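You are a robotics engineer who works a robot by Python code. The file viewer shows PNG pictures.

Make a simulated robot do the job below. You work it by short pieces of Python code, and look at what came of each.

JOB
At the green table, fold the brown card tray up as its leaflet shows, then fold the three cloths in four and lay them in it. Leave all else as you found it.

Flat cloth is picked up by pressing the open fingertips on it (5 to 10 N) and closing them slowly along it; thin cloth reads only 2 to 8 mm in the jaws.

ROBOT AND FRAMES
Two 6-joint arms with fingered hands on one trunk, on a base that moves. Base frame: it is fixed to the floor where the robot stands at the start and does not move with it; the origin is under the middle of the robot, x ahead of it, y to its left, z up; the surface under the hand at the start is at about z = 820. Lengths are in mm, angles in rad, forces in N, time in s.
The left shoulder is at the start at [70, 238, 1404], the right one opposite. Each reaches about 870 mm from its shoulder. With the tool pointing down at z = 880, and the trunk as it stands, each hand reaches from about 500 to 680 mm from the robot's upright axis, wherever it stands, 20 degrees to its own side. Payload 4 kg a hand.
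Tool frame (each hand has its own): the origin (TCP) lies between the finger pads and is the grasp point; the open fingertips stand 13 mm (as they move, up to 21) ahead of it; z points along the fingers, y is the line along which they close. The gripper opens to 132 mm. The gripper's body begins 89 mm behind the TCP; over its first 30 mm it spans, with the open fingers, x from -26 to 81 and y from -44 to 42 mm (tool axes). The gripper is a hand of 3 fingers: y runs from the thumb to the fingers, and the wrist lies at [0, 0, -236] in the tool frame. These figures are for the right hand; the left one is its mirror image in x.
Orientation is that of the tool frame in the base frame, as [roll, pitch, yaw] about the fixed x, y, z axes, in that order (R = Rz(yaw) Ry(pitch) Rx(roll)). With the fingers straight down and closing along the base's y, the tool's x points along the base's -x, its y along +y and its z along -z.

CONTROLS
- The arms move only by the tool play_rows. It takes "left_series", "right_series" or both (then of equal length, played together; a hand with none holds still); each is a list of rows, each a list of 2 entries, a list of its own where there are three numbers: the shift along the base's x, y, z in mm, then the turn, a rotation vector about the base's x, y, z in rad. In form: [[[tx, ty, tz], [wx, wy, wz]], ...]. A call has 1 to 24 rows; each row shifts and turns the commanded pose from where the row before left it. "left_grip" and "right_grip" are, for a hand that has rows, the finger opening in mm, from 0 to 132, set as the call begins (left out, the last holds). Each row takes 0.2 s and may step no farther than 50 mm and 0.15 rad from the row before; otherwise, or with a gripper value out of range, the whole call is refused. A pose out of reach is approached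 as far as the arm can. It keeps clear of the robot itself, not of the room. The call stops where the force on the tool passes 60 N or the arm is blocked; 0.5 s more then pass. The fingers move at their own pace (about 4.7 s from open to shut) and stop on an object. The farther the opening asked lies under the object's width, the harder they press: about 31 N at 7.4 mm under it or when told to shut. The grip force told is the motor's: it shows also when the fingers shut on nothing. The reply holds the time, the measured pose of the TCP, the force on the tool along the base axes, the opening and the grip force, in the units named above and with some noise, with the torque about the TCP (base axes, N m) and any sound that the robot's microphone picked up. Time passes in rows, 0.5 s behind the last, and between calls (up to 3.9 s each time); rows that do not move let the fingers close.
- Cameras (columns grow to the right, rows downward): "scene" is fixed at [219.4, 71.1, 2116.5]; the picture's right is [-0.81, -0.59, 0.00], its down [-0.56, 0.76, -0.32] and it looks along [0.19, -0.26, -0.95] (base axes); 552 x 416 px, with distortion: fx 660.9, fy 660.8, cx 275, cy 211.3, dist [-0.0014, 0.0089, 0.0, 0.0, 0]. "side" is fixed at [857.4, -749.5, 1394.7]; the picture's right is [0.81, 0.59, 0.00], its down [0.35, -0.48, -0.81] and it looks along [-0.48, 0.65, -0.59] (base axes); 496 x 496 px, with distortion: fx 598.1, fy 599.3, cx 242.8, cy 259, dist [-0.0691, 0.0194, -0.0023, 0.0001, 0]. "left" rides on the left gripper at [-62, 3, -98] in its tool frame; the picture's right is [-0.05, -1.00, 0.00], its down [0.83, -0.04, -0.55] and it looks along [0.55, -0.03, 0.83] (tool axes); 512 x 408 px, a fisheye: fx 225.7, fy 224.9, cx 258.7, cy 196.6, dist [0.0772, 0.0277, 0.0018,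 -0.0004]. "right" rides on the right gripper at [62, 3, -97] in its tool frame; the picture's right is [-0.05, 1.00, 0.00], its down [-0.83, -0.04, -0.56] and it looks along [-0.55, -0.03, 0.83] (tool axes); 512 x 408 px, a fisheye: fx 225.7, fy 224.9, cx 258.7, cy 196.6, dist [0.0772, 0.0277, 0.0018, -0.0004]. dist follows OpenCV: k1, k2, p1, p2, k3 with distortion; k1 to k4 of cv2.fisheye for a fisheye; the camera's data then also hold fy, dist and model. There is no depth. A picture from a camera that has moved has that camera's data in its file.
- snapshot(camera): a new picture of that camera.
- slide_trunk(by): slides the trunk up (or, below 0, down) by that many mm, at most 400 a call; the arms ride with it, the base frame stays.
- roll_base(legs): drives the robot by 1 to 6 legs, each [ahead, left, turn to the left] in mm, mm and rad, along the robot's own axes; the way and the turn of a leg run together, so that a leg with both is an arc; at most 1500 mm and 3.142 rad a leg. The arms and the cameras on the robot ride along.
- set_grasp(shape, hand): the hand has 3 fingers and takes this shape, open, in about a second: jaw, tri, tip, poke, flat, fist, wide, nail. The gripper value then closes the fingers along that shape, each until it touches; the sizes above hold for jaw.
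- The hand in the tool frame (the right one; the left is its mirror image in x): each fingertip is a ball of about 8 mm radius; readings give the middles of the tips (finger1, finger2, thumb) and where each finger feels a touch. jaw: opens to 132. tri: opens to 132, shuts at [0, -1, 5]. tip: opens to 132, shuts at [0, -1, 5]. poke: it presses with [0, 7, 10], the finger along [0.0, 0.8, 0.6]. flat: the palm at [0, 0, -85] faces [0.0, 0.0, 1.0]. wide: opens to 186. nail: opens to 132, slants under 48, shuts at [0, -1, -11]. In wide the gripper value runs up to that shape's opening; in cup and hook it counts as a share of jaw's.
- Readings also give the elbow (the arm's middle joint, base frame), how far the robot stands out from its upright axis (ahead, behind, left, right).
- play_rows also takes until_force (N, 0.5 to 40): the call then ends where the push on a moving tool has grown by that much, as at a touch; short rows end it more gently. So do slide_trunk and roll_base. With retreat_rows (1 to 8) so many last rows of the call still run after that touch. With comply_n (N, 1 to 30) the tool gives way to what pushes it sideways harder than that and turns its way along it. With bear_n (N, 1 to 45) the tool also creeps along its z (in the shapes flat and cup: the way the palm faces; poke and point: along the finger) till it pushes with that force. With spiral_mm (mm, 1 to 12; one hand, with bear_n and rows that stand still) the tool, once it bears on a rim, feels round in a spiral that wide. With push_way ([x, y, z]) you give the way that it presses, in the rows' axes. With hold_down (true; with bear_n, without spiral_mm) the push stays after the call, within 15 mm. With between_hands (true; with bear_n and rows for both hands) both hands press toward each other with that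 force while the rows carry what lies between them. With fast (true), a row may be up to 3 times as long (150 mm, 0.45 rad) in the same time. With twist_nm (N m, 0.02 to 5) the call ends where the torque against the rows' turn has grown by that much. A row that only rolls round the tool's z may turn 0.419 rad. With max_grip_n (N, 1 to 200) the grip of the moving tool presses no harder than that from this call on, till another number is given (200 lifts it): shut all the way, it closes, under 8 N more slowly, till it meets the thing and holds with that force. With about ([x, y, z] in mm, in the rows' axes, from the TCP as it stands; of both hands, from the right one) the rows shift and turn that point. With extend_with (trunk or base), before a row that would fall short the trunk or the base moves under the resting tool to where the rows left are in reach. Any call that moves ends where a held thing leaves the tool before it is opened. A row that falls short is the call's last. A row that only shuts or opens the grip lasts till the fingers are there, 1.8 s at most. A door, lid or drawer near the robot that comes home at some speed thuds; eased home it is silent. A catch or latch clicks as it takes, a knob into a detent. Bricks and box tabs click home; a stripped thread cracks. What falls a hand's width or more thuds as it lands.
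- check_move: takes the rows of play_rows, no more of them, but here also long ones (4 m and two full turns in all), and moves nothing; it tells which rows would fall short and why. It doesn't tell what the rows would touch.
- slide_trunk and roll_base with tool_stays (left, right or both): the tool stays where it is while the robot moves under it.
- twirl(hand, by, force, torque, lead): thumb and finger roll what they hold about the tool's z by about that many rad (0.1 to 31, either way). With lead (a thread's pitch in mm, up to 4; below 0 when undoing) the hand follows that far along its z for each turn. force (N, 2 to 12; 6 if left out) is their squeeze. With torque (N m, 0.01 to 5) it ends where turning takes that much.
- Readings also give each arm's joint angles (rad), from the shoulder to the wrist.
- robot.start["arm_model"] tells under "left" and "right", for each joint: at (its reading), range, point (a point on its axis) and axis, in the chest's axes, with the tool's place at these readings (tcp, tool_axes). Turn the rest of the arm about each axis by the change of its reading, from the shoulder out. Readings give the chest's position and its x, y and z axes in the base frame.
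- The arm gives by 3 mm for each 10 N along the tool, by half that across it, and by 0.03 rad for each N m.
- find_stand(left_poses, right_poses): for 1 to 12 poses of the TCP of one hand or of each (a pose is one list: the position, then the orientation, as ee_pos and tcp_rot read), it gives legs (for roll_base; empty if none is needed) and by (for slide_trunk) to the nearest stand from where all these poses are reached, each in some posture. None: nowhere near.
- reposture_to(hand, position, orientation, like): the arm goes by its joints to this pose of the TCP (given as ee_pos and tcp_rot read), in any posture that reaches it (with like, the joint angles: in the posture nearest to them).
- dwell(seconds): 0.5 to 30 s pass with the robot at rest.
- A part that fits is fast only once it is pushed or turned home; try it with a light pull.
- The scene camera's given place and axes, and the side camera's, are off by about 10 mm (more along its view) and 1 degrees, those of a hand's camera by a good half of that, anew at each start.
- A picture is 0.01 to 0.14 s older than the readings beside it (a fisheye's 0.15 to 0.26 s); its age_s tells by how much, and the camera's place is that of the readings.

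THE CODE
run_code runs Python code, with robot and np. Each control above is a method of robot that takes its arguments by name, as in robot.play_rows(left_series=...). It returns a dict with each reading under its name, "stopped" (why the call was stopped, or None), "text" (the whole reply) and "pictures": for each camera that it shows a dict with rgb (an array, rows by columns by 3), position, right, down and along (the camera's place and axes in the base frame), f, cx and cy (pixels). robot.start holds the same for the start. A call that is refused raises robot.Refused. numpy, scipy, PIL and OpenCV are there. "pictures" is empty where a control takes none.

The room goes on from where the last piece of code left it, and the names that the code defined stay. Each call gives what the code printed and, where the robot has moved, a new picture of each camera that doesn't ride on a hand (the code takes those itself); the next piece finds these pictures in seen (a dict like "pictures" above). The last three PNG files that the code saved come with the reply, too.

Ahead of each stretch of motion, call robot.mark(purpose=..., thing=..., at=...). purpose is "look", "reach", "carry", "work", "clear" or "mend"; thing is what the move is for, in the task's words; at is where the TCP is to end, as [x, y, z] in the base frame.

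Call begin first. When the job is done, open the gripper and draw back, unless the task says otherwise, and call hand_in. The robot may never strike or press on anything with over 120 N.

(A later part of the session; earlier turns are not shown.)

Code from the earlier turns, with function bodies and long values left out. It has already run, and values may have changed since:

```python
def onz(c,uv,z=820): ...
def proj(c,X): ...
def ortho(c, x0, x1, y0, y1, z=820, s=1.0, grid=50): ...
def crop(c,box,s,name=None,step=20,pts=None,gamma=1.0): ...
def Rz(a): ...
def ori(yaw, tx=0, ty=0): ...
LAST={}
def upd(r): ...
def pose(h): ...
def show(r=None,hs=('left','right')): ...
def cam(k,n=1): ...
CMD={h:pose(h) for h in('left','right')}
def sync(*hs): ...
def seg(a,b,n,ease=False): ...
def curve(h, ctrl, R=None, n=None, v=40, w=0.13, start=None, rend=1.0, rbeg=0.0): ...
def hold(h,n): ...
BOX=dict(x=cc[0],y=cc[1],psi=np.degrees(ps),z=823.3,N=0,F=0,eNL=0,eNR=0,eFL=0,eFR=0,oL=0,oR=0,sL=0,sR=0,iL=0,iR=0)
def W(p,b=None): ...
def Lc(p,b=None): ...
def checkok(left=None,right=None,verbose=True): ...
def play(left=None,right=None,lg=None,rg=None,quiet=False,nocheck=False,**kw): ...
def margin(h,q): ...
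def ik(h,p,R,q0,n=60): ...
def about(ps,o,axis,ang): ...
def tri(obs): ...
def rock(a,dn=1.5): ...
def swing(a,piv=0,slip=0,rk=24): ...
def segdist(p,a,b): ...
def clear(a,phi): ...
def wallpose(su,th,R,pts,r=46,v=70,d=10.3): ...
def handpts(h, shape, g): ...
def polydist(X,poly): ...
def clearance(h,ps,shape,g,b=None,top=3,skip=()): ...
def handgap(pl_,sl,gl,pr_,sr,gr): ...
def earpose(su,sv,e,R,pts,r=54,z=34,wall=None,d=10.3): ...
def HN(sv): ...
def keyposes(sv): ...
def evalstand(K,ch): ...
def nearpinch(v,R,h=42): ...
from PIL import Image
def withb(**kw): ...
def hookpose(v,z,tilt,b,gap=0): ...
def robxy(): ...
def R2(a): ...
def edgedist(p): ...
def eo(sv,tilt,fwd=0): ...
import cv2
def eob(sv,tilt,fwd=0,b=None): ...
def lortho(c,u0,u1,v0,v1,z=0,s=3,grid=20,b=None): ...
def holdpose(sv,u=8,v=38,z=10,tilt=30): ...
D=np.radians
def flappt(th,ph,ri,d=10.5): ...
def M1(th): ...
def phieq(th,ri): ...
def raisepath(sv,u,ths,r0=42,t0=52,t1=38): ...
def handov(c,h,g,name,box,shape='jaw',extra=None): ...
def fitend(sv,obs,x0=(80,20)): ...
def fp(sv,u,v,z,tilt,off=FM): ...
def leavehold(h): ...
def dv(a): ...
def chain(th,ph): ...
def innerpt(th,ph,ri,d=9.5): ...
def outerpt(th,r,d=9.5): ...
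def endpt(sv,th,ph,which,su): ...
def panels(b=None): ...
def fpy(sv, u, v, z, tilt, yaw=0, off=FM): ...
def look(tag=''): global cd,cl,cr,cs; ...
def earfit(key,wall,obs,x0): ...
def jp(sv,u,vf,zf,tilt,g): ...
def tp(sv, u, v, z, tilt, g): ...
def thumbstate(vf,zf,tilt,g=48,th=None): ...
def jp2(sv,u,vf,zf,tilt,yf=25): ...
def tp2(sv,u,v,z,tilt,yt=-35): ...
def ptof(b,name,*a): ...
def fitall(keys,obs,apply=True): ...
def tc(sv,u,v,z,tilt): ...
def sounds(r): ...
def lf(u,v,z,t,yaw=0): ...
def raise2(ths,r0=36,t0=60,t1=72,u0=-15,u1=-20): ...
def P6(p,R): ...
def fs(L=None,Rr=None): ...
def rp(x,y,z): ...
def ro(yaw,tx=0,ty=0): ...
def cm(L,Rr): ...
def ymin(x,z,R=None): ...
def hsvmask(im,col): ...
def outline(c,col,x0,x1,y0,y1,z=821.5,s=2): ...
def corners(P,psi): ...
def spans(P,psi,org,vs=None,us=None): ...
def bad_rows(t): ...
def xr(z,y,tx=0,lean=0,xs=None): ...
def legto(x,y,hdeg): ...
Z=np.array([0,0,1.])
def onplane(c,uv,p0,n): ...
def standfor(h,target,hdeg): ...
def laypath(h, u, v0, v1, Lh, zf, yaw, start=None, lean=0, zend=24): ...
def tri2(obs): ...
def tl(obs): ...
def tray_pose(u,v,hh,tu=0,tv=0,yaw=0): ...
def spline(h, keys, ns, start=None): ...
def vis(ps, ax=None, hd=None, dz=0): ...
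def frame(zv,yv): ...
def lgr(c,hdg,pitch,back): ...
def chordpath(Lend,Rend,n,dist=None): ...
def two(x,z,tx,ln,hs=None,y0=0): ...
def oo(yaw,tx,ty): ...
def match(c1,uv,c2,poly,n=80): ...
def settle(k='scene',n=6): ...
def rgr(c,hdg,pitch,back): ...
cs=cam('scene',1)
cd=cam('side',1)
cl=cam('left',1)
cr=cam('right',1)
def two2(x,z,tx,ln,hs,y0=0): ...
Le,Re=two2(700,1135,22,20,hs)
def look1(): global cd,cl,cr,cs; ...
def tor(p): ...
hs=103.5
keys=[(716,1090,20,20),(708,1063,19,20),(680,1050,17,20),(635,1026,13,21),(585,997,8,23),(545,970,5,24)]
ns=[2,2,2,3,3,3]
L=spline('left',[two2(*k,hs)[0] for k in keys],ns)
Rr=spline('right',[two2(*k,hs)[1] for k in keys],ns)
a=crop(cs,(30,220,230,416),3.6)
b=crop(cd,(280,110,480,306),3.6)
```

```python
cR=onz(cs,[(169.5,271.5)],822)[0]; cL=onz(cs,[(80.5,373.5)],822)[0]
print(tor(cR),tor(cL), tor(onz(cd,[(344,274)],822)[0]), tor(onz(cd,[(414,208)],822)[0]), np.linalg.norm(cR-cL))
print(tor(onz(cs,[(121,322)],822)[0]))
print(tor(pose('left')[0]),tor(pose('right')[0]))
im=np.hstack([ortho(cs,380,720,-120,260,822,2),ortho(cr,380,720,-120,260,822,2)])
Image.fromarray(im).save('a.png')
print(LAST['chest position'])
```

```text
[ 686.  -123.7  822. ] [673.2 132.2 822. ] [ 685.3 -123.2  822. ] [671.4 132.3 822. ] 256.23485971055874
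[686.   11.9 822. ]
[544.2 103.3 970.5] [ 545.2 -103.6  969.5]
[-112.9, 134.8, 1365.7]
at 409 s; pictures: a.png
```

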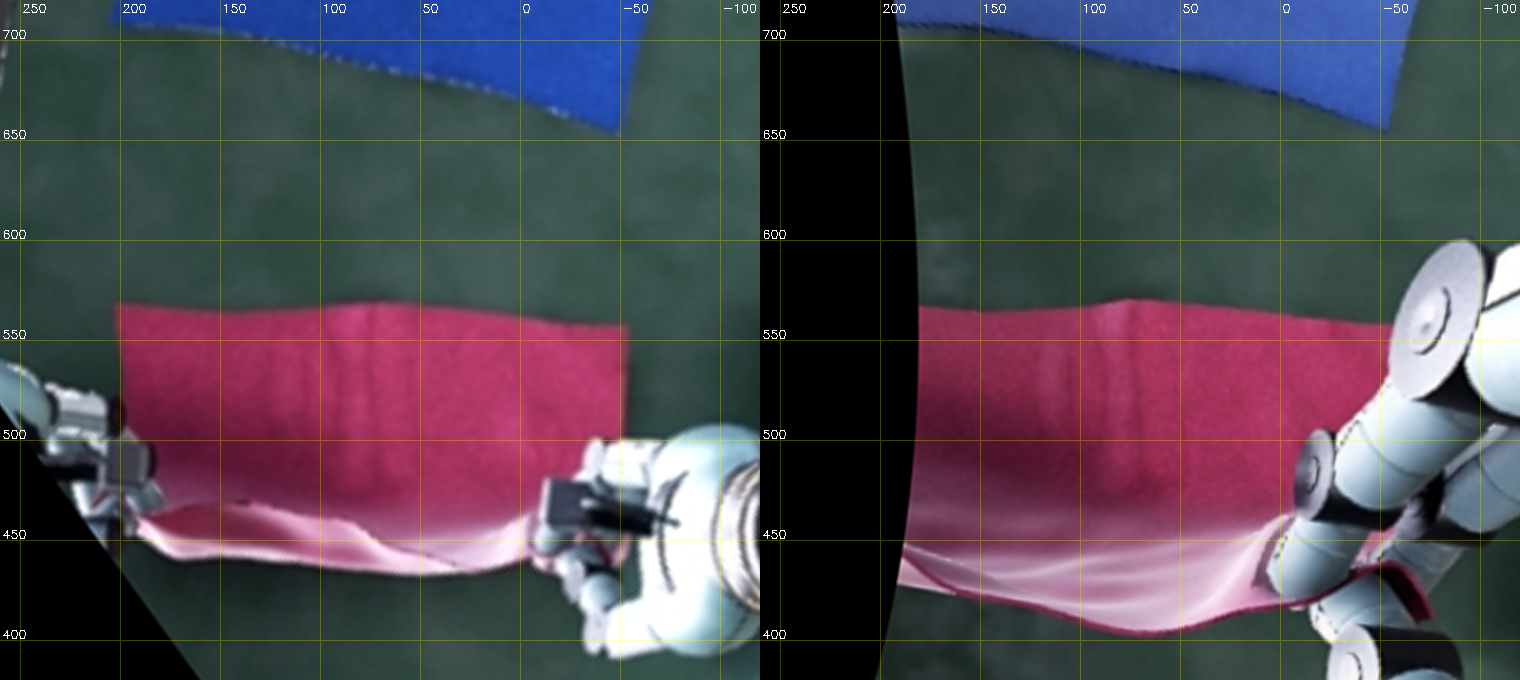

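```python
xy,hd=robxy()
def reach2(Ls,Rs,dz=0,ax=None,h_=None):
    ax=robxy()[0] if ax is None else ax; h_=robxy()[1] if h_ is None else h_
    return bad_rows(cm([vis(p,ax,h_,dz) for p in Ls] if Ls else None,[vis(p,ax,h_,dz) for p in Rs] if Rs else None))
for dz in(-50,-70,-100):
  for ln in (14,20):
    out=[]
    txs=[5,0,-5,-10,-15,-20,-25,-30]
    Ls=[(rp(648+16,109.5,848),ro(-87,t,-ln)) for t in txs]; Rs=[(rp(661+16,-101.5,848),ro(-87,t,ln)) for t in txs]
    print(dz,ln,reach2(Ls,Rs,dz))
```

```text
-50 14 {'left': ([3, 4, 5, 6, 7, 8], 'the arm is stretched'), 'right': ([2, 3, 4, 5, 6, 7, 8], 'the arm is stretched')}
-50 20 {'left': ([3, 4, 5, 6, 7, 8], 'the arm is stretched'), 'right': ([2, 3, 4, 5, 6, 7, 8], 'the arm is stretched')}
-70 14 {'left': ([3, 4, 5, 6, 7, 8], 'the arm is stretched'), 'right': ([3, 4, 5, 6, 7, 8], 'the arm is stretched')}
-70 20 {'left': ([3, 4, 5, 6, 7, 8], 'the arm is stretched'), 'right': ([3, 4, 5, 6, 7, 8], 'the arm is stretched')}
-100 14 {'left': ([4, 5, 6, 7, 8], 'the arm is stretched'), 'right': ([3, 4, 5, 6, 7, 8], 'the arm is stretched')}
-100 20 {'left': ([4, 5, 6, 7, 8], 'the arm is stretched'), 'right': ([3, 4, 5, 6, 7, 8], 'joint 3 at its end (1 is at the shoulder)')}
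at 409 s; pictures: scene, side
```

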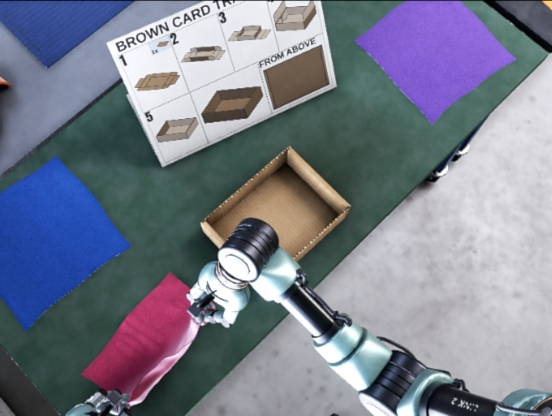

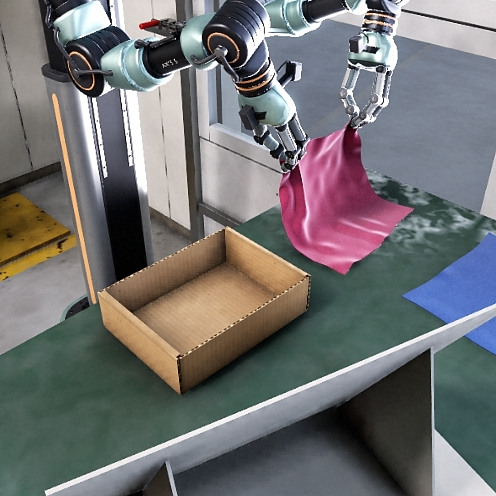

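```python
robot.mark(purpose='work',thing='pink cloth',at=[float(v) for v in rp(661,-101.5,848)])
r=upd(robot.slide_trunk(by=-55)); sync(); show(r)
def k2(s,z,tx,ln):
    # s: share of the way from x=545 to the end
    xl=545+(648-545)*s; xr=545+(661-545)*s; yl=103.5+(109.5-103.5)*min(1,s*1.2); yr=-103.5+2*min(1,s*1.2)
    return (rp(xl,yl,z),ro(-90+3*s,tx,-ln)),(rp(xr,yr,z),ro(-90+3*s,tx,ln))
keys=[(0.3,913,3,22),(0.65,894,1,19),(0.9,867,0,16),(1,848,0,15)]
ns=[2,2,2,2]
L=spline('left',[k2(*k)[0] for k in keys],ns); Rr=spline('right',[k2(*k)[1] for k in keys],ns)
r=play(L,Rr)
look1()
Image.fromarray(np.hstack([cv2.resize(cl['rgb'],None,fx=1.5,fy=1.5),cv2.resize(cr['rgb'],None,fx=1.5,fy=1.5)])).save('a.png')
a=crop(cs,(30,220,230,416),3.6); b=crop(cd,(280,110,480,306),3.6)
Image.fromarray(np.hstack([a,b])).save('b.png')
```

```text
t 410.1 stopped: None
  left [437.2 185.8 915.7] [3.054 0.415 1.457] F [ 0.1 -0.3  0.1] T [ 0.02  0.02 -0.04] gap 0.0 15.0
  right [418.6 -20.2 915.3] [ 3.054 -0.42   1.492] F [-0.7 -0.2  0. ] T [ 0.04 -0.1  -0.04] gap 0.0 15.1
t 412.5 stopped: None
  left [543.1 181.3 846.5] [-3.126  0.269  1.531] F [ 0.2 -0.3  0.5] T [ 0.03  0.04 -0.04] gap 0.0 14.6
  right [535.4 -30.  846.9] [ 3.128 -0.262  1.529] F [-0.3  0.   0.2] T [ 0.   -0.07 -0.01] gap 0.0 15.2
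  > left joints allow a turn about the tool's z of: [2.967, -2.793]
  > right joints allow a turn about the tool's z of: [2.967, -2.967]
at 413 s; pictures: scene, side, a.png, b.png
```

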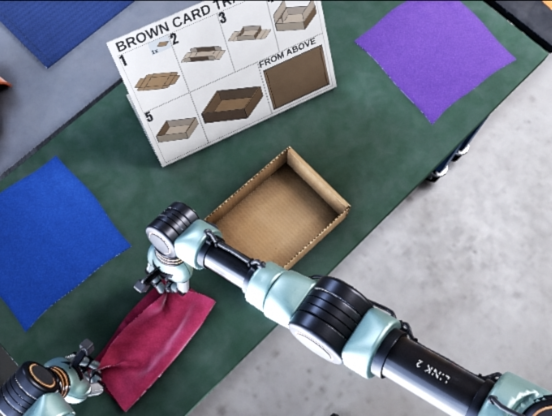

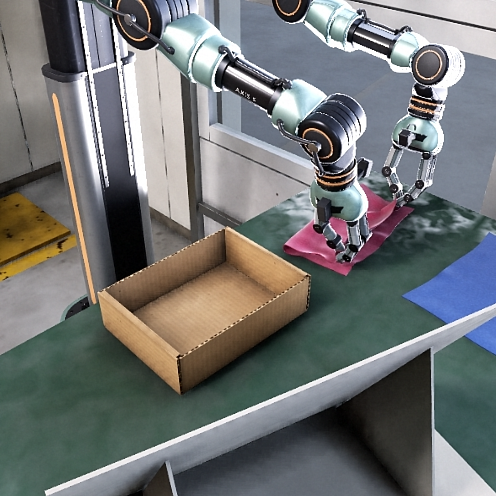

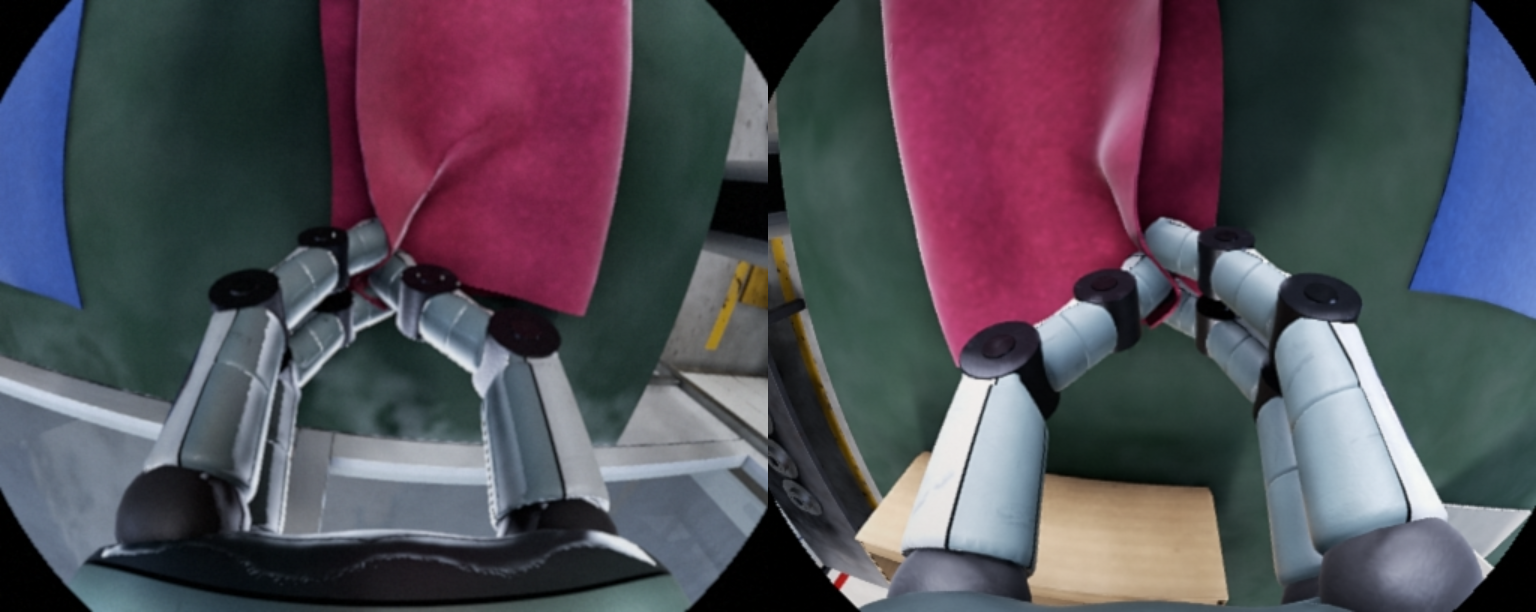

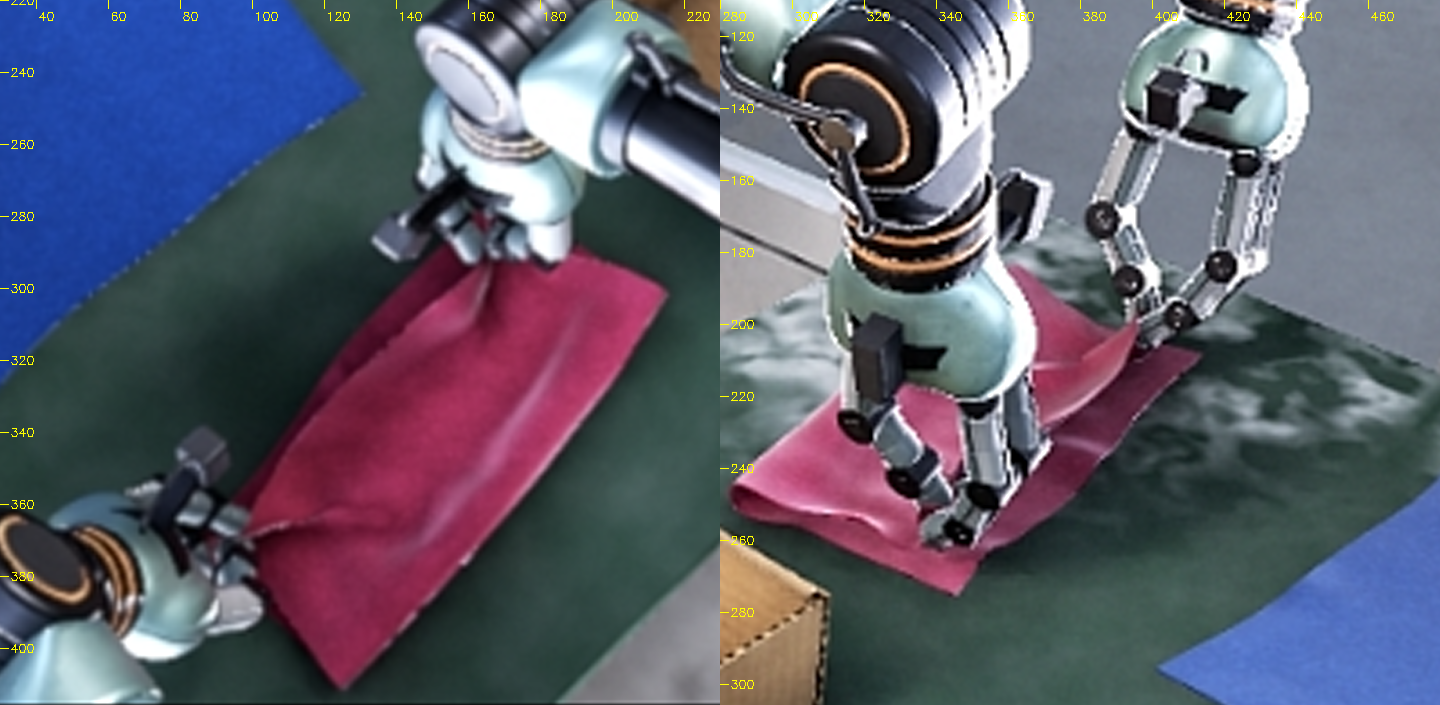

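```python
look()
for uv in [(215,301),(125,411),(172,362)]:
    print(tor(onz(cs,[uv],826)[0]))
print(tor(onz(cd,[(283,248)],826)[0]), tor(onz(cd,[(347,275)],822)[0]),tor(onz(cd,[(413.5,208)],822)[0]))
def rortho(c,x0,x1,y0,y1,z=822,s=2.5,grid=20,ax=None,h_=None):
    # ortho in the robot frame (or a given frame)
    ax=robxy()[0] if ax is None else np.array(ax,float); h_=robxy()[1] if h_ is None else h_
    xs=np.arange(x1,x0,-1/s); ys=np.arange(y1,y0,-1/s); X,Y=np.meshgrid(xs,ys,indexing='ij')
    P=np.stack([X.ravel(),Y.ravel()],1)@R2(h_).T+ax
    uv=proj(c,np.c_[P,np.full(len(P),z)]).astype(np.float32).reshape(X.shape+(2,))
    im=cv2.remap(np.ascontiguousarray(c['rgb']).astype(np.uint8),uv[...,0],uv[...,1],cv2.INTER_CUBIC)
    if grid:
        ov=im.copy()
        for x in np.arange(np.ceil(x0/grid)*grid,x1,grid):
            r_=int(round((x1-x)*s)); cv2.line(ov,(0,r_),(im.shape[1],r_),(255,255,0),1)
        for y in np.arange(np.ceil(y0/grid)*grid,y1,grid):
            r_=int(round((y1-y)*s)); cv2.line(ov,(r_,0),(r_,im.shape[0]),(255,255,0),1)
        im=cv2.addWeighted(im,0.85,ov,0.15,0)
        for x in np.arange(np.ceil(x0/grid)*grid,x1,grid):
            r_=int(round((x1-x)*s)); cv2.putText(im,'%d'%x,(2,r_-2),0,0.38,(255,255,255),1)
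        for y in np.arange(np.ceil(y0/grid)*grid,y1,grid*(1 if s*grid>=40 else 2)):
            r_=int(round((y1-y)*s)); cv2.putText(im,'%d'%y,(r_+2,12),0,0.38,(255,255,255),1)
    return im
ims=[rortho(c,520,720,-150,150,824,2.5) for c in (cs,cd,cl,cr)]
Image.fromarray(np.vstack([np.hstack(ims[:2]),np.hstack(ims[2:])])).save('a.png')
```

```text
[ 576.  -140.5  826. ]
[559.7 123.6 826. ]
[556.8   0.6 826. ]
[ 570.7 -135.5  826. ] [ 690.4 -122.2  822. ] [670.7 131.7 822. ]
at 413 s; pictures: a.png
```

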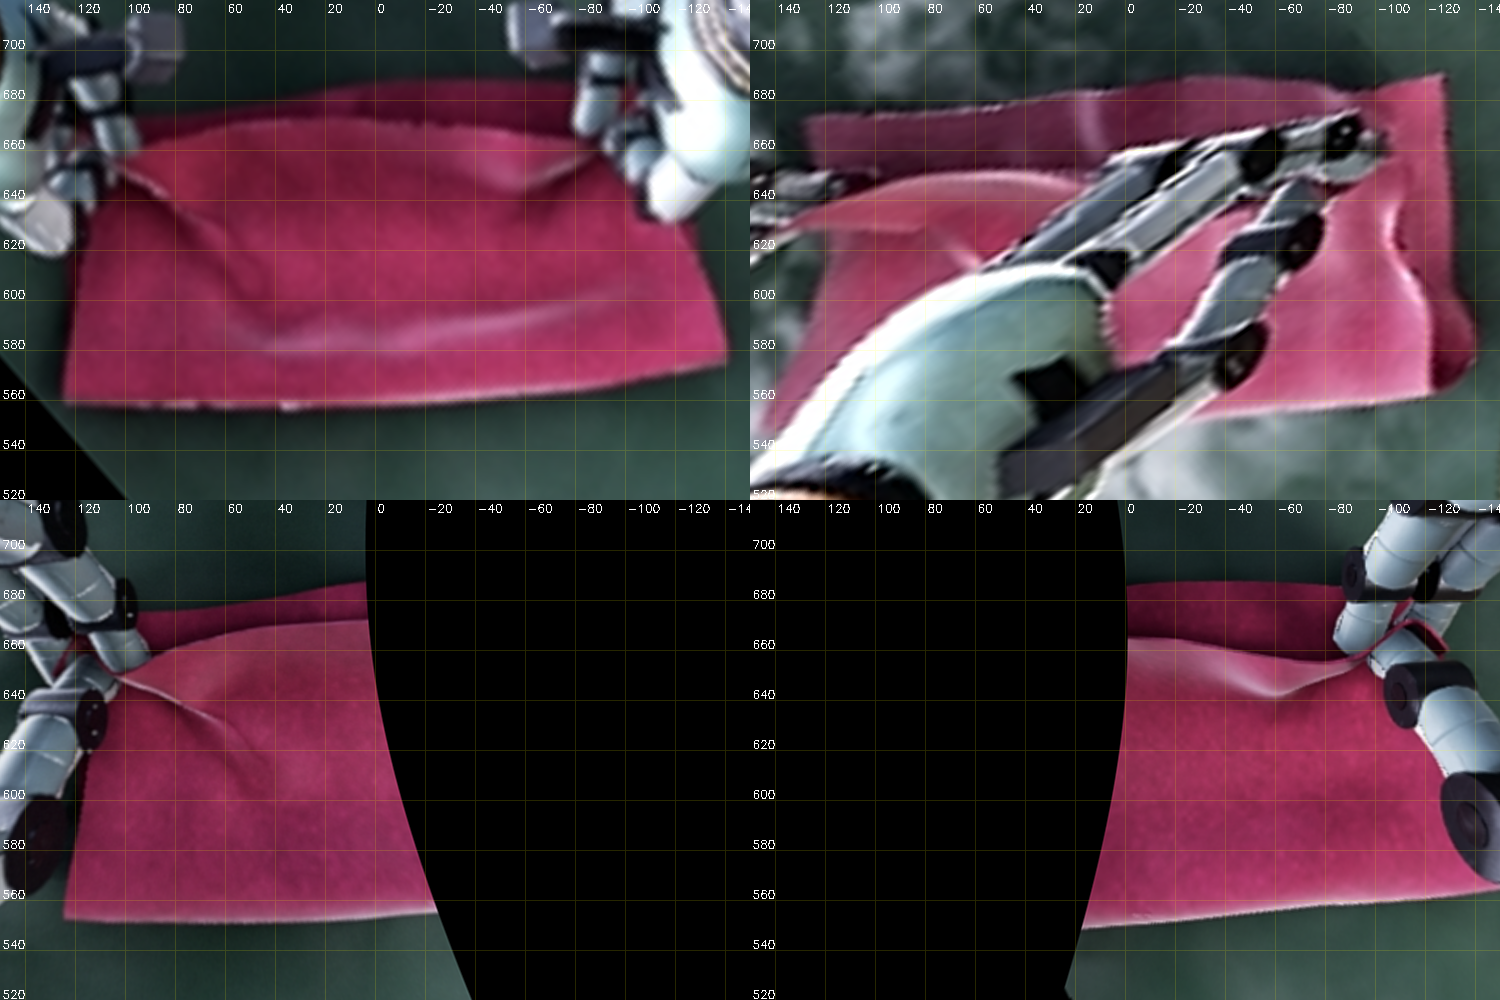

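```python
fw=rp(1,0,0)-rp(0,0,0); lf=rp(0,1,0)-rp(0,0,0)
a,b=CMD['left'],CMD['right']
L1=seg(a,(a[0]+fw*12+Z*1.5,a[1]),7); R1=seg(b,(b[0]+fw*11+Z*1.5,b[1]),7)
Lend=(rp(625,170,950),ro(-80,8,-12)); Rend=(rp(630,-125,935),ro(-75,6,12))
L2=curve('left',[L1[-1][0]+Z*45+lf*6,Lend[0]],Lend[1],start=L1[-1],n=4); R2_=curve('right',[R1[-1][0]+Z*45-lf*6,Rend[0]],Rend[1],start=R1[-1],n=4)
robot.mark(purpose='clear',thing='pink cloth',at=[float(v) for v in Rend[0]])
r=play(L1+L2,R1+R2_,lg=38,rg=38)
look()
ims=[rortho(c,520,720,-150,150,824,2.5) for c in (cs,cd,cl,cr)]
Image.fromarray(np.vstack([np.hstack(ims[:2]),np.hstack(ims[2:])])).save('a.png')
a=crop(cs,(60,250,230,416),4.2); b=crop(cd,(270,140,440,306),4.2)
Image.fromarray(np.hstack([a,b])).save('b.png')
```

```text
right hand would fall short: row 7 (row 7: the arm is stretched; short by 4.0 mm and 0.0 rad; another posture of the arm reaches the last pose; with extend_with the robot looks for a place from which the rows are in reach)
left fingertips at the last pose, as now bent (base frame): [[531.0, 231.0, 946.0], [527.0, 255.0, 942.0], [523.0, 243.0, 945.0]]
right fingertips at the last pose, as now bent (base frame): [[504.0, -37.0, 931.0], [508.0, -60.0, 926.0], [499.0, -50.0, 930.0]]
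Traceback (most recent call last):
  File "code250", line 8, in <module>
    r=play(L1+L2,R1+R2_,lg=38,rg=38)
  File "code22", line 16, in play
    if not nocheck and not checkok(left,right): raise RuntimeError('out of reach, nothing moved')
                                                ^^^^^^^^^^^^^^^^^^^^^^^^^^^^^^^^^^^^^^^^^^^^^^^^^
RuntimeError: out of reach, nothing moved
at 413 s; pictures: scene, side
```

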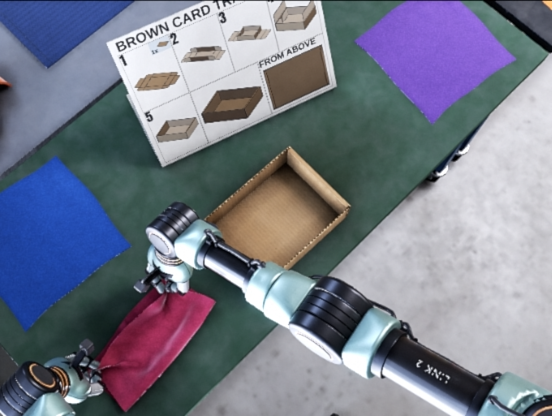

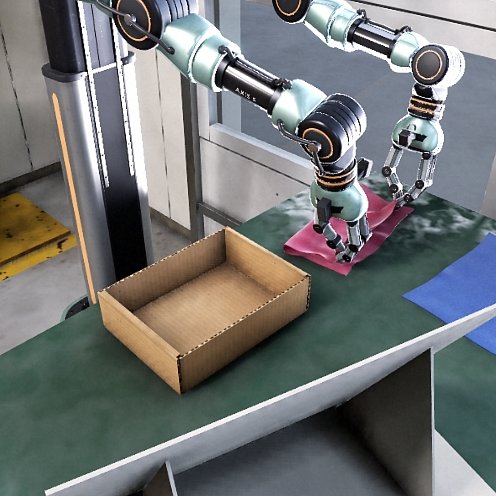

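```python
def relpose(v,hh,lean,yaw=0,u=0):
    return (W([u,v,hh]),Rz(D(BOX['psi']))@ori(yaw,0,lean))
for yaw in (0,180):
  for v in (-15,-25,-35):
    for hh in (30,40,50):
        print(yaw,v,hh,[ (ln,clearance('right',relpose(v,hh,ln,yaw),'jaw',22,BOX,1)[0][0]) for ln in (15,25,35,45,55)])
print(clearance('right',relpose(-25,40,35),'jaw',22,BOX,4))
print(panels(BOX).keys()); print(Lc(panels(BOX)['iR']),Lc(panels(BOX)['iL']))
```

```text
0 -15 30 [(15, 10.8), (25, 7.9), (35, 5.5), (45, 2.1), (55, -15.3)]
0 -15 40 [(15, 20.8), (25, 17.9), (35, 15.5), (45, 7.4), (55, -5.3)]
0 -15 50 [(15, 30.8), (25, 27.9), (35, 23.0), (45, 12.9), (55, 1.4)]
0 -25 30 [(15, 10.8), (25, 7.9), (35, 5.5), (45, -5.3), (55, -13.1)]
0 -25 40 [(15, 20.8), (25, 17.9), (35, 9.9), (45, -0.4), (55, -9.8)]
0 -25 50 [(15, 28.8), (25, 20.7), (35, 13.8), (45, 4.8), (55, -6.4)]
0 -35 30 [(15, 10.8), (25, 6.5), (35, -3.3), (45, -13.1), (55, -13.0)]
0 -35 40 [(15, 15.6), (25, 9.0), (35, 0.7), (45, -9.3), (55, -13.0)]
0 -35 50 [(15, 20.3), (25, 11.4), (35, 4.7), (45, -3.8), (55, -13.0)]
180 -15 30 [(15, 10.8), (25, 7.9), (35, 5.5), (45, 2.1), (55, -15.3)]
180 -15 40 [(15, 20.8), (25, 17.9), (35, 15.5), (45, 7.4), (55, -5.3)]
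180 -15 50 [(15, 30.8), (25, 27.9), (35, 23.0), (45, 12.9), (55, 1.4)]
180 -25 30 [(15, 10.8), (25, 7.9), (35, 5.5), (45, -5.3), (55, -13.1)]
180 -25 40 [(15, 20.8), (25, 17.9), (35, 9.9), (45, -0.4), (55, -9.8)]
180 -25 50 [(15, 28.8), (25, 20.7), (35, 13.8), (45, 4.8), (55, -6.4)]
180 -35 30 [(15, 10.8), (25, 6.5), (35, -3.3), (45, -13.1), (55, -13.0)]
180 -35 40 [(15, 15.6), (25, 9.0), (35, 0.7), (45, -9.3), (55, -13.0)]
180 -35 50 [(15, 20.3), (25, 11.4), (35, 4.7), (45, -3.8), (55, -13.0)]
[(9.9, 'iR', 'thp2'), (9.9, 'sR', 'thp2'), (15.5, 'base', 'thd0'), (15.5, 'oR', 'thp3')]
dict_keys(['base', 'N', 'eNL', 'eNR', 'F', 'eFL', 'eFR', 'oL', 'sL', 'iL', 'slot-1L', 'slot1L', 'oR', 'sR', 'iR', 'slot-1R', 'slot1R'])
[[ -81.2 -112.3   62.5]
 [ -81.2 -112.3    0.5]
 [  81.2 -112.3    0.5]
 [  81.2 -112.3   62.5]] [[-81.2 112.3  62.5]
 [-81.2 112.3   0.5]
 [ 81.2 112.3   0.5]
 [ 81.2 112.3  62.5]]
at 413 s; pictures: none, as the robot has not moved
```

```python
def foldpath2(A,psi,dzl):
    R0=Rz(D(psi))@ori(0)
    pin=[(np.r_[A,880],R0),(np.r_[A,850],R0),(np.r_[A,820],R0)]
    T1=relpose(60,205,0); T2=relpose(98,170,0); T2b=relpose(98,128,0); Tm=relpose(50,95,18); T3=relpose(-20,36,33)
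    T4=(T3[0]-T3[1][:,2]*32+Z*8,T3[1]); T5=relpose(-20,130,20)
    A2=(np.r_[A,822+dzl],R0); A3=(np.r_[A,max(965,822+dzl)],R0); M=((A3[0]+T1[0])/2*np.array([1,1,0])+Z*1025,R0)
    return pin,[A2,A3,M,T1,T2,T2b,Tm,T3,T4,T5]
A=rp(622,0,0)[:2]; print(A)
res=[]
for ax in [(-114.5,135),(-90,110),(-70,100),(-80,60),(-95,20)]:
    for hdg in (5,10,15,22):
        for dzl in (80,130):
            pin,lay=foldpath2(A,-2.3,dzl)
            b1=reach2(None,pin,0,np.array(ax),D(hdg))['right']
            if b1[0]: print(ax,hdg,'pinch',b1); break
            b2=reach2(None,[pin[0]]*0+lay,dzl,np.array(ax),D(hdg))['right']
            print(ax,round(edgedist(ax)),hdg,dzl,b2)
```

```text
[504.636  75.38 ]
(-114.5, 135) -465 5 80 ([3, 4, 5], 'joint 5 at its end (1 is at the shoulder)')
(-114.5, 135) -465 5 130 ([8, 9, 10], 'the arm is stretched')
(-114.5, 135) -465 10 80 ([3, 4, 5], 'joint 5 at its end (1 is at the shoulder)')
(-114.5, 135) -465 10 130 ([8], 'the arm is stretched')
(-114.5, 135) -465 15 80 ([3, 4], 'joint 5 at its end (1 is at the shoulder)')
(-114.5, 135) -465 15 130 ([], '')
(-114.5, 135) -465 22 80 ([3, 10], 'joint 5 at its end (1 is at the shoulder)')
(-114.5, 135) -465 22 130 ([], '')
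(-90, 110) 5 pinch ([1, 2, 3], "the arm would meet the robot's body")
(-90, 110) -437 10 80 ([3, 4, 5], 'joint 5 at its end (1 is at the shoulder)')
(-90, 110) -437 10 130 ([], '')
(-90, 110) -437 15 80 ([3, 4, 5], 'joint 5 at its end (1 is at the shoulder)')
(-90, 110) -437 15 130 ([], '')
(-90, 110) -437 22 80 ([3, 4, 10], 'joint 5 at its end (1 is at the shoulder)')
(-90, 110) -437 22 130 ([], '')
(-70, 100) 5 pinch ([1, 2, 3], "the arm would meet the robot's body")
(-70, 100) 10 pinch ([1, 2, 3], "the arm would meet the robot's body")
(-70, 100) -415 15 80 ([3, 4, 5], 'joint 5 at its end (1 is at the shoulder)')
(-70, 100) -415 15 130 ([3], 'joint 5 at its end (1 is at the shoulder)')
(-70, 100) -415 22 80 ([3, 4, 10], 'joint 5 at its end (1 is at the shoulder)')
(-70, 100) -415 22 130 ([10], "the arm can't take that pose from this posture")
(-80, 60) 5 pinch ([1, 2, 3], "the arm would meet the robot's body")
(-80, 60) 10 pinch ([1, 2, 3], "the arm would meet the robot's body")
(-80, 60) -419 15 80 ([3, 4, 5], 'joint 5 at its end (1 is at the shoulder)')
(-80, 60) -419 15 130 ([3, 4], 'joint 5 at its end (1 is at the shoulder)')
(-80, 60) -419 22 80 ([3, 4, 5, 10], 'joint 5 at its end (1 is at the shoulder)')
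(-80, 60) -419 22 130 ([], '')
(-95, 20) 5 pinch ([1, 2, 3], "the arm would meet the robot's body")
(-95, 20) 10 pinch ([1, 2, 3], "the arm would meet the robot's body")
(-95, 20) 15 pinch ([1, 2], "the arm would meet the robot's body")
(-95, 20) -427 22 80 ([3, 4, 5, 10], 'joint 5 at its end (1 is at the shoulder)')
(-95, 20) -427 22 130 ([], '')
at 413 s; pictures: scene, side
```

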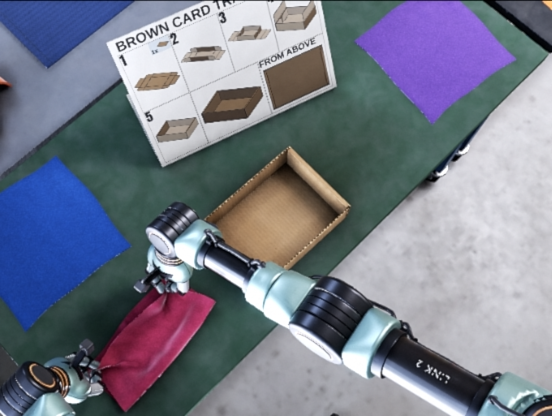

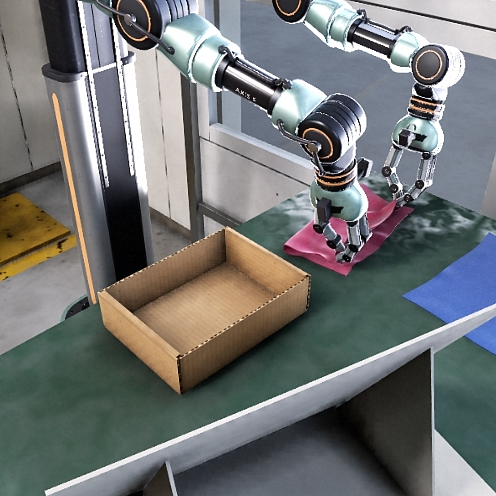

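```python
a,b=CMD['left'],CMD['right']
L1=seg(a,(a[0]+fw*12+Z*1.5,ro(-87,1.5,-15)),7); R1=seg(b,(b[0]+fw*11+Z*1.5,ro(-87,3,15)),7)
Lend=(rp(610,215,945),ro(-87,8,-8)); Rend=(rp(576,-190,925),ro(-16.3,0,0))
L2=curve('left',[L1[-1][0]+Z*70+lf*6,Lend[0]],Lend[1],start=L1[-1],n=7)
R2_=curve('right',[R1[-1][0]+Z*75-lf*4-fw*10,Rend[0]+Z*5+fw*30+lf*40,Rend[0]],Rend[1],start=R1[-1],n=12,rbeg=0.15)
print(min(clearance('right',p,'jaw',38,BOX,1)[0] for p in R2_))
print(checkok(L1+L2,R1+R2_))
```

```text
(24.7, 'sL', 'thd0')
True
at 413 s; pictures: scene, side
```

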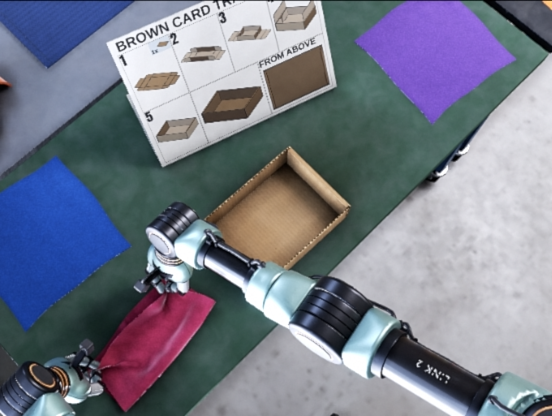

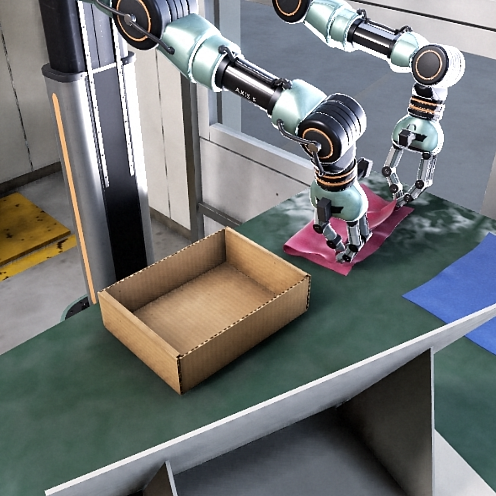

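```python
robot.mark(purpose='clear',thing='pink cloth',at=[float(v) for v in Rend[0]])
r=play(L1+L2,R1+R2_,lg=38,rg=38)
look()
ims=[rortho(c,520,720,-150,150,824,2.5) for c in (cs,cd,cl,cr)]
Image.fromarray(np.vstack([np.hstack(ims[:2]),np.hstack(ims[2:])])).save('a.png')
a=crop(cs,(60,250,230,416),4.2); b=crop(cd,(270,140,440,306),4.2)
Image.fromarray(np.hstack([a,b])).save('b.png')
```

```text
t 417.5 stopped: None
  left [513.4 290.2 944. ] [3.007 0.145 1.518] F [ 0.1 -0.3  0.5] T [0.05 0.03 0.  ] gap 39.8 0.1
  right [ 441.5 -109.8  924.4] [-3.136  0.     2.765] F [-0.3 -0.3  0.1] T [ 0.04 -0.04 -0.01] gap 37.8 0.0
  > left joints allow a turn about the tool's z of: [2.967, -2.793]
  > right joints allow a turn about the tool's z of: [4.189, -1.745]
at 417 s; pictures: scene, side, a.png, b.png
```

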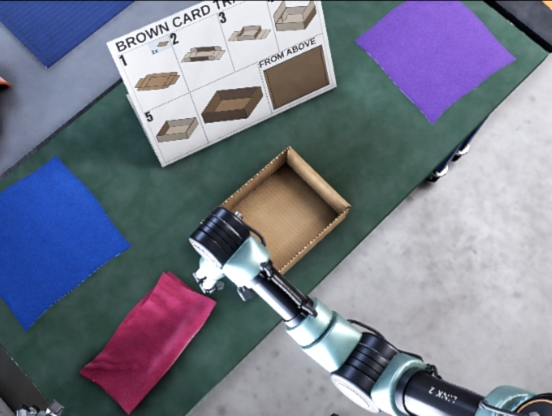

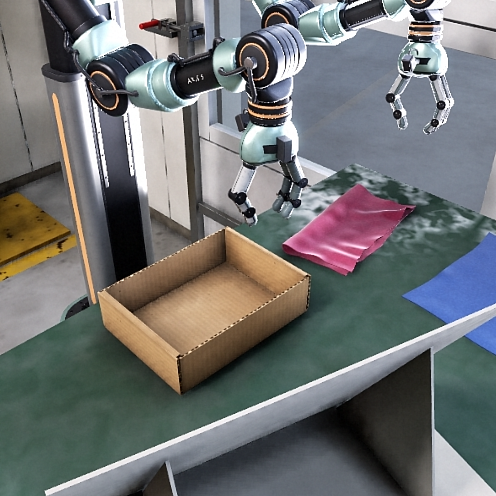

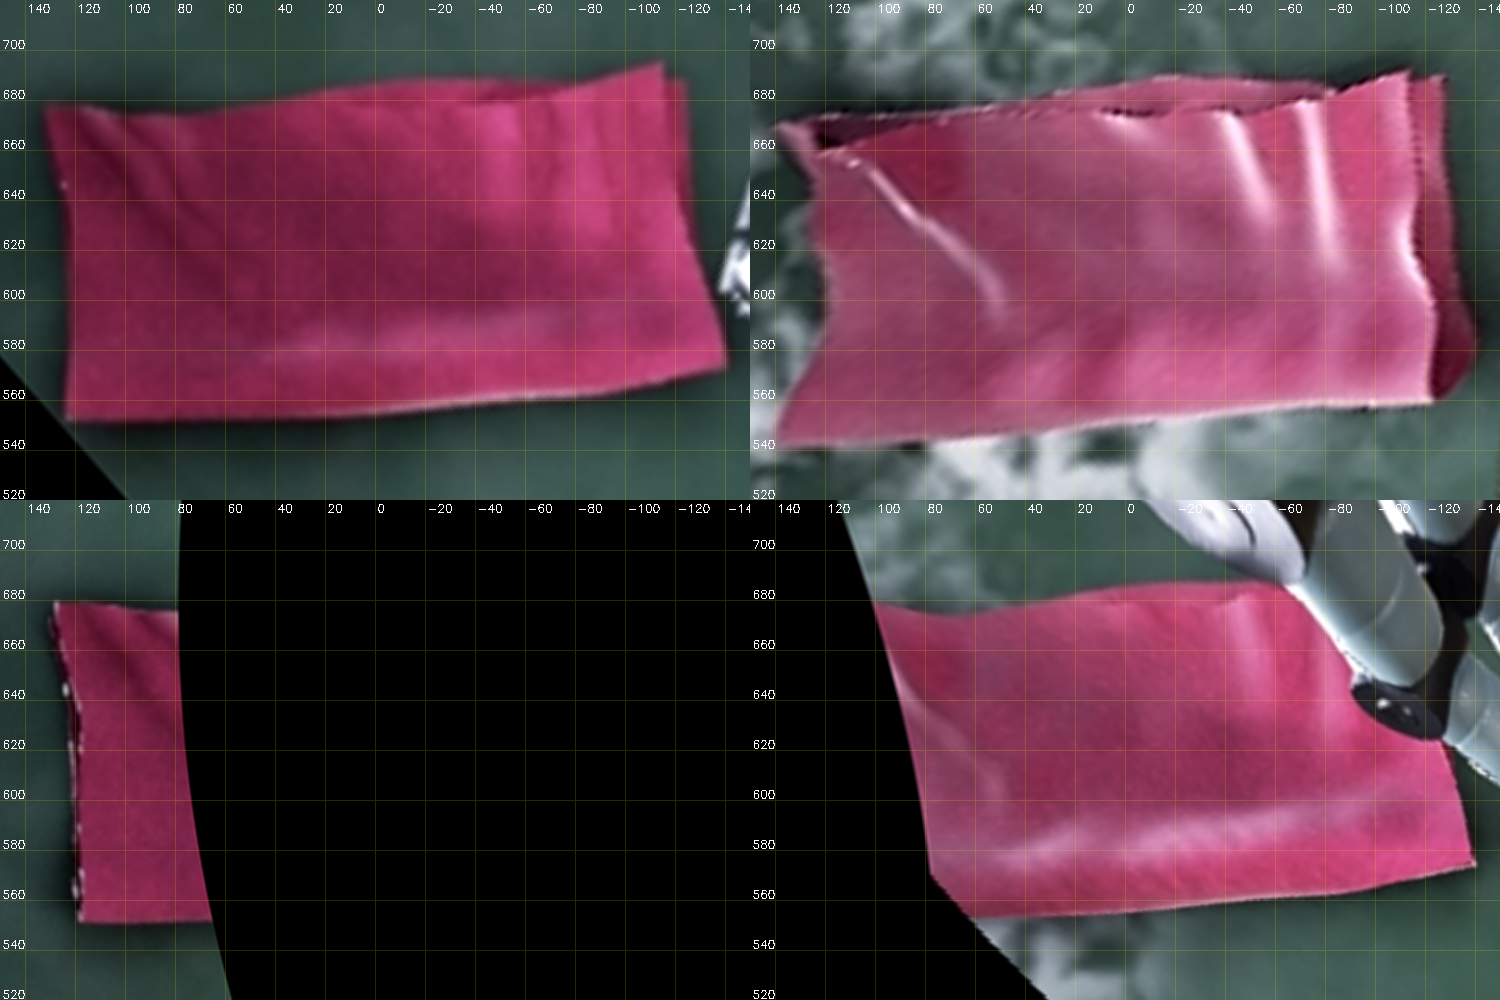

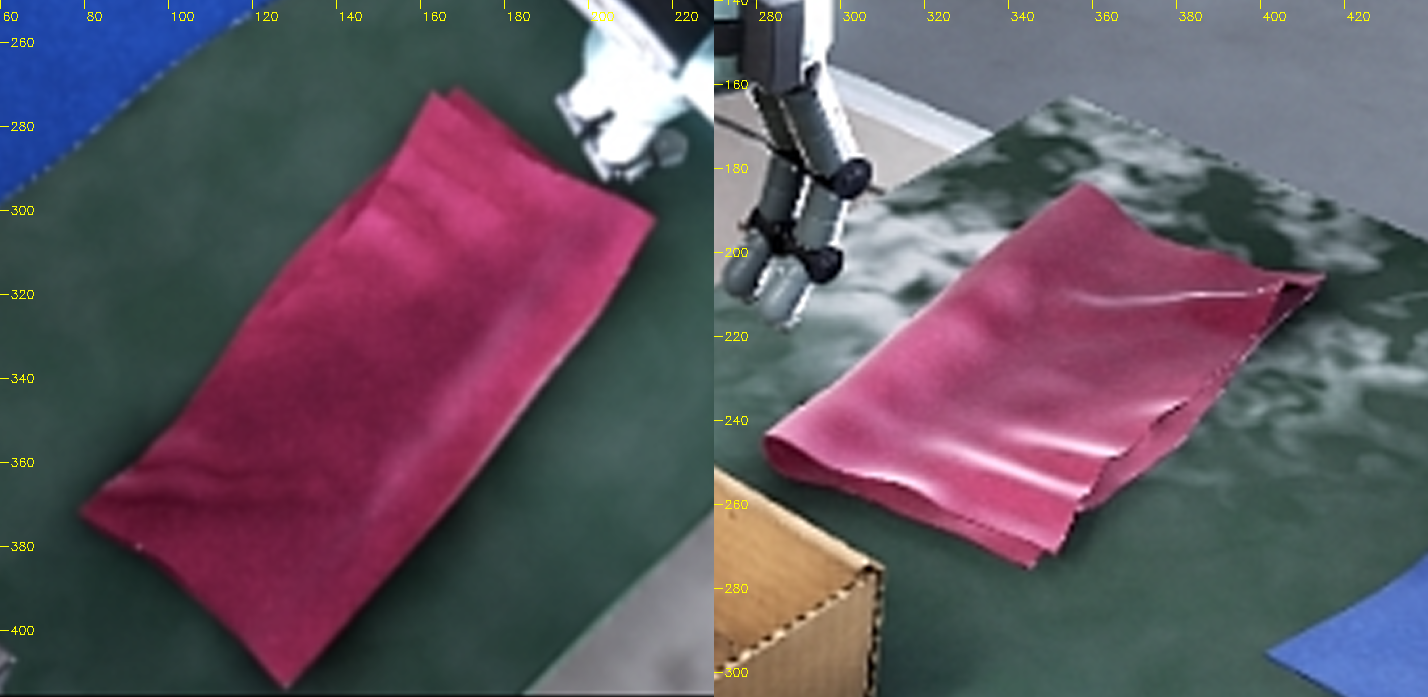

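```python
A=rp(620,4.5,0)[:2]; psiS=-1.0; print(A)
robot.mark(purpose='reach',thing='pink cloth',at=[float(A[0]),float(A[1]),830.])
leg=legto(-100,120,14); print(leg)
r=upd(robot.roll_base(legs=[leg])); sync(); show(r); print(LAST['robot x, y, heading'],LAST['chest position'])
pin,lay=foldpath2(A,psiS,130)
print(reach2(None,pin,0),reach2(None,lay,130))
cr=cam('right',2); cs=cam('scene',2)
Image.fromarray(np.hstack([ortho(cr,420,600,-80,230,824,2.4),ortho(cs,420,600,-80,230,824,2.4)])).save('a.png')
```

```text
[503.077  80.051]
[13.413200414349317, -16.11092640483931, 0.3403460952792061]
t 419.1 stopped: None
  left [438.8 478.  944.3] [3.007 0.145 1.862] F [ 0.4 -0.3  0.3] T [0.03 0.08 0.  ] gap 39.8 0.1
  right [506.   77.  924.4] [-3.136  0.     3.107] F [-0.1 -0.4  0. ] T [ 0.07 -0.01 -0.01] gap 37.8 0.0
[-104.3, 116.8, 0.249] [-98.0, 120.9, 1309.8]
{'left': ([], ''), 'right': ([], '')} {'left': ([], ''), 'right': ([], '')}
at 419 s; pictures: scene, side, a.png
```

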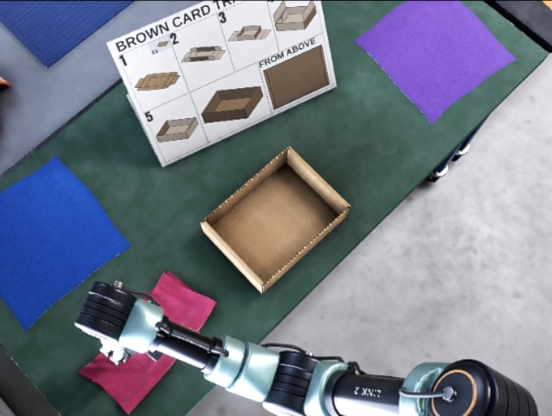

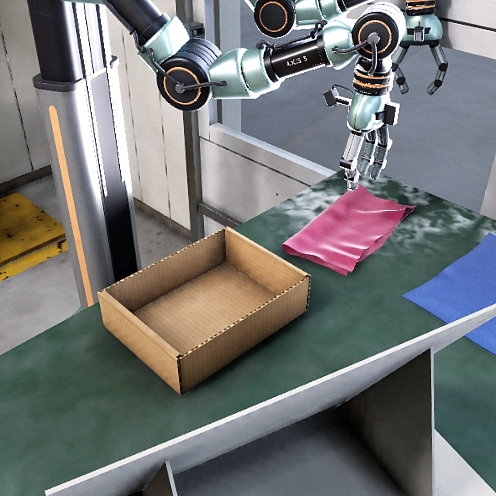

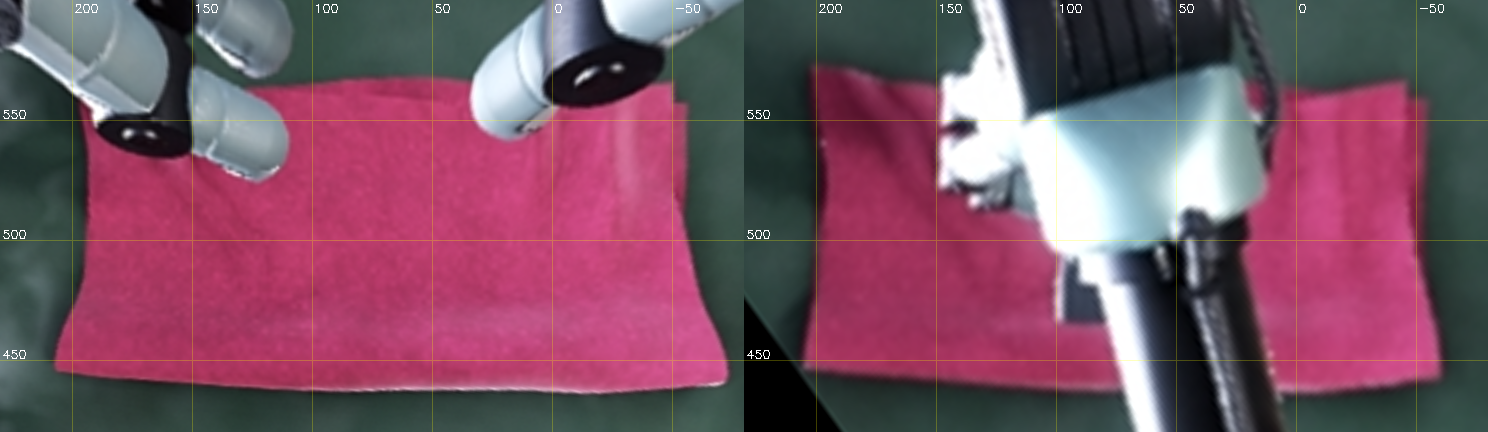

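```python
A=np.array([503,77.5]); psiS=-1.5
Rp=Rz(D(psiS))@ori(0,0,0.2)
rows=seg(CMD['right'],(np.r_[A,839.5],Rp),4,ease=False)
rows=[(CMD['right'][0]+(np.r_[A,839.5]-CMD['right'][0])*s,Rp) for s in (0.35,0.68,0.9,1)]
r=play(right=rows,rg=44)
r=play(right=hold('right',3),bear_n=8)
print(LAST['right_touch'])
r=play(right=hold('right',9),rg=0,bear_n=8,max_grip_n=15)
look1()
a=crop(cr,(100,40,420,300),2.6); b=crop(cd,(270,140,440,306),4.2)
h=min(a.shape[0],b.shape[0]); Image.fromarray(np.hstack([a[:h],b[:h]])).save('b.png')
```

```text
t 420.3 stopped: None
  right [502.8  77.7 839.4] [3.135 0.    3.115] F [ 0.  -0.3  0.1] T [ 0.05 -0.01  0.  ] gap 43.3 0.0
  > right joints allow a turn about the tool's z of: [4.189, -1.745]
t 421.1 stopped: None
  right [503.1  78.4 835.1] [3.131 0.003 3.115] F [-1.  -0.3  9.4] T [ 0.12 -0.02  0.01] gap 44.0 0.1
  > right joints allow a turn about the tool's z of: [4.189, -1.745]
[[8.3, 2.3, 5.8], [-12.8, 1.0, 5.1], None]
t 425.5 stopped: None
  right [503.6  78.  834.4] [3.135 0.003 3.115] F [ 0.  -1.   7.7] T [ 0.02 -0.03  0.01] gap 7.6 14.7
  > right joints allow a turn about the tool's z of: [4.189, -1.745]
at 426 s; pictures: scene, side, b.png
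```

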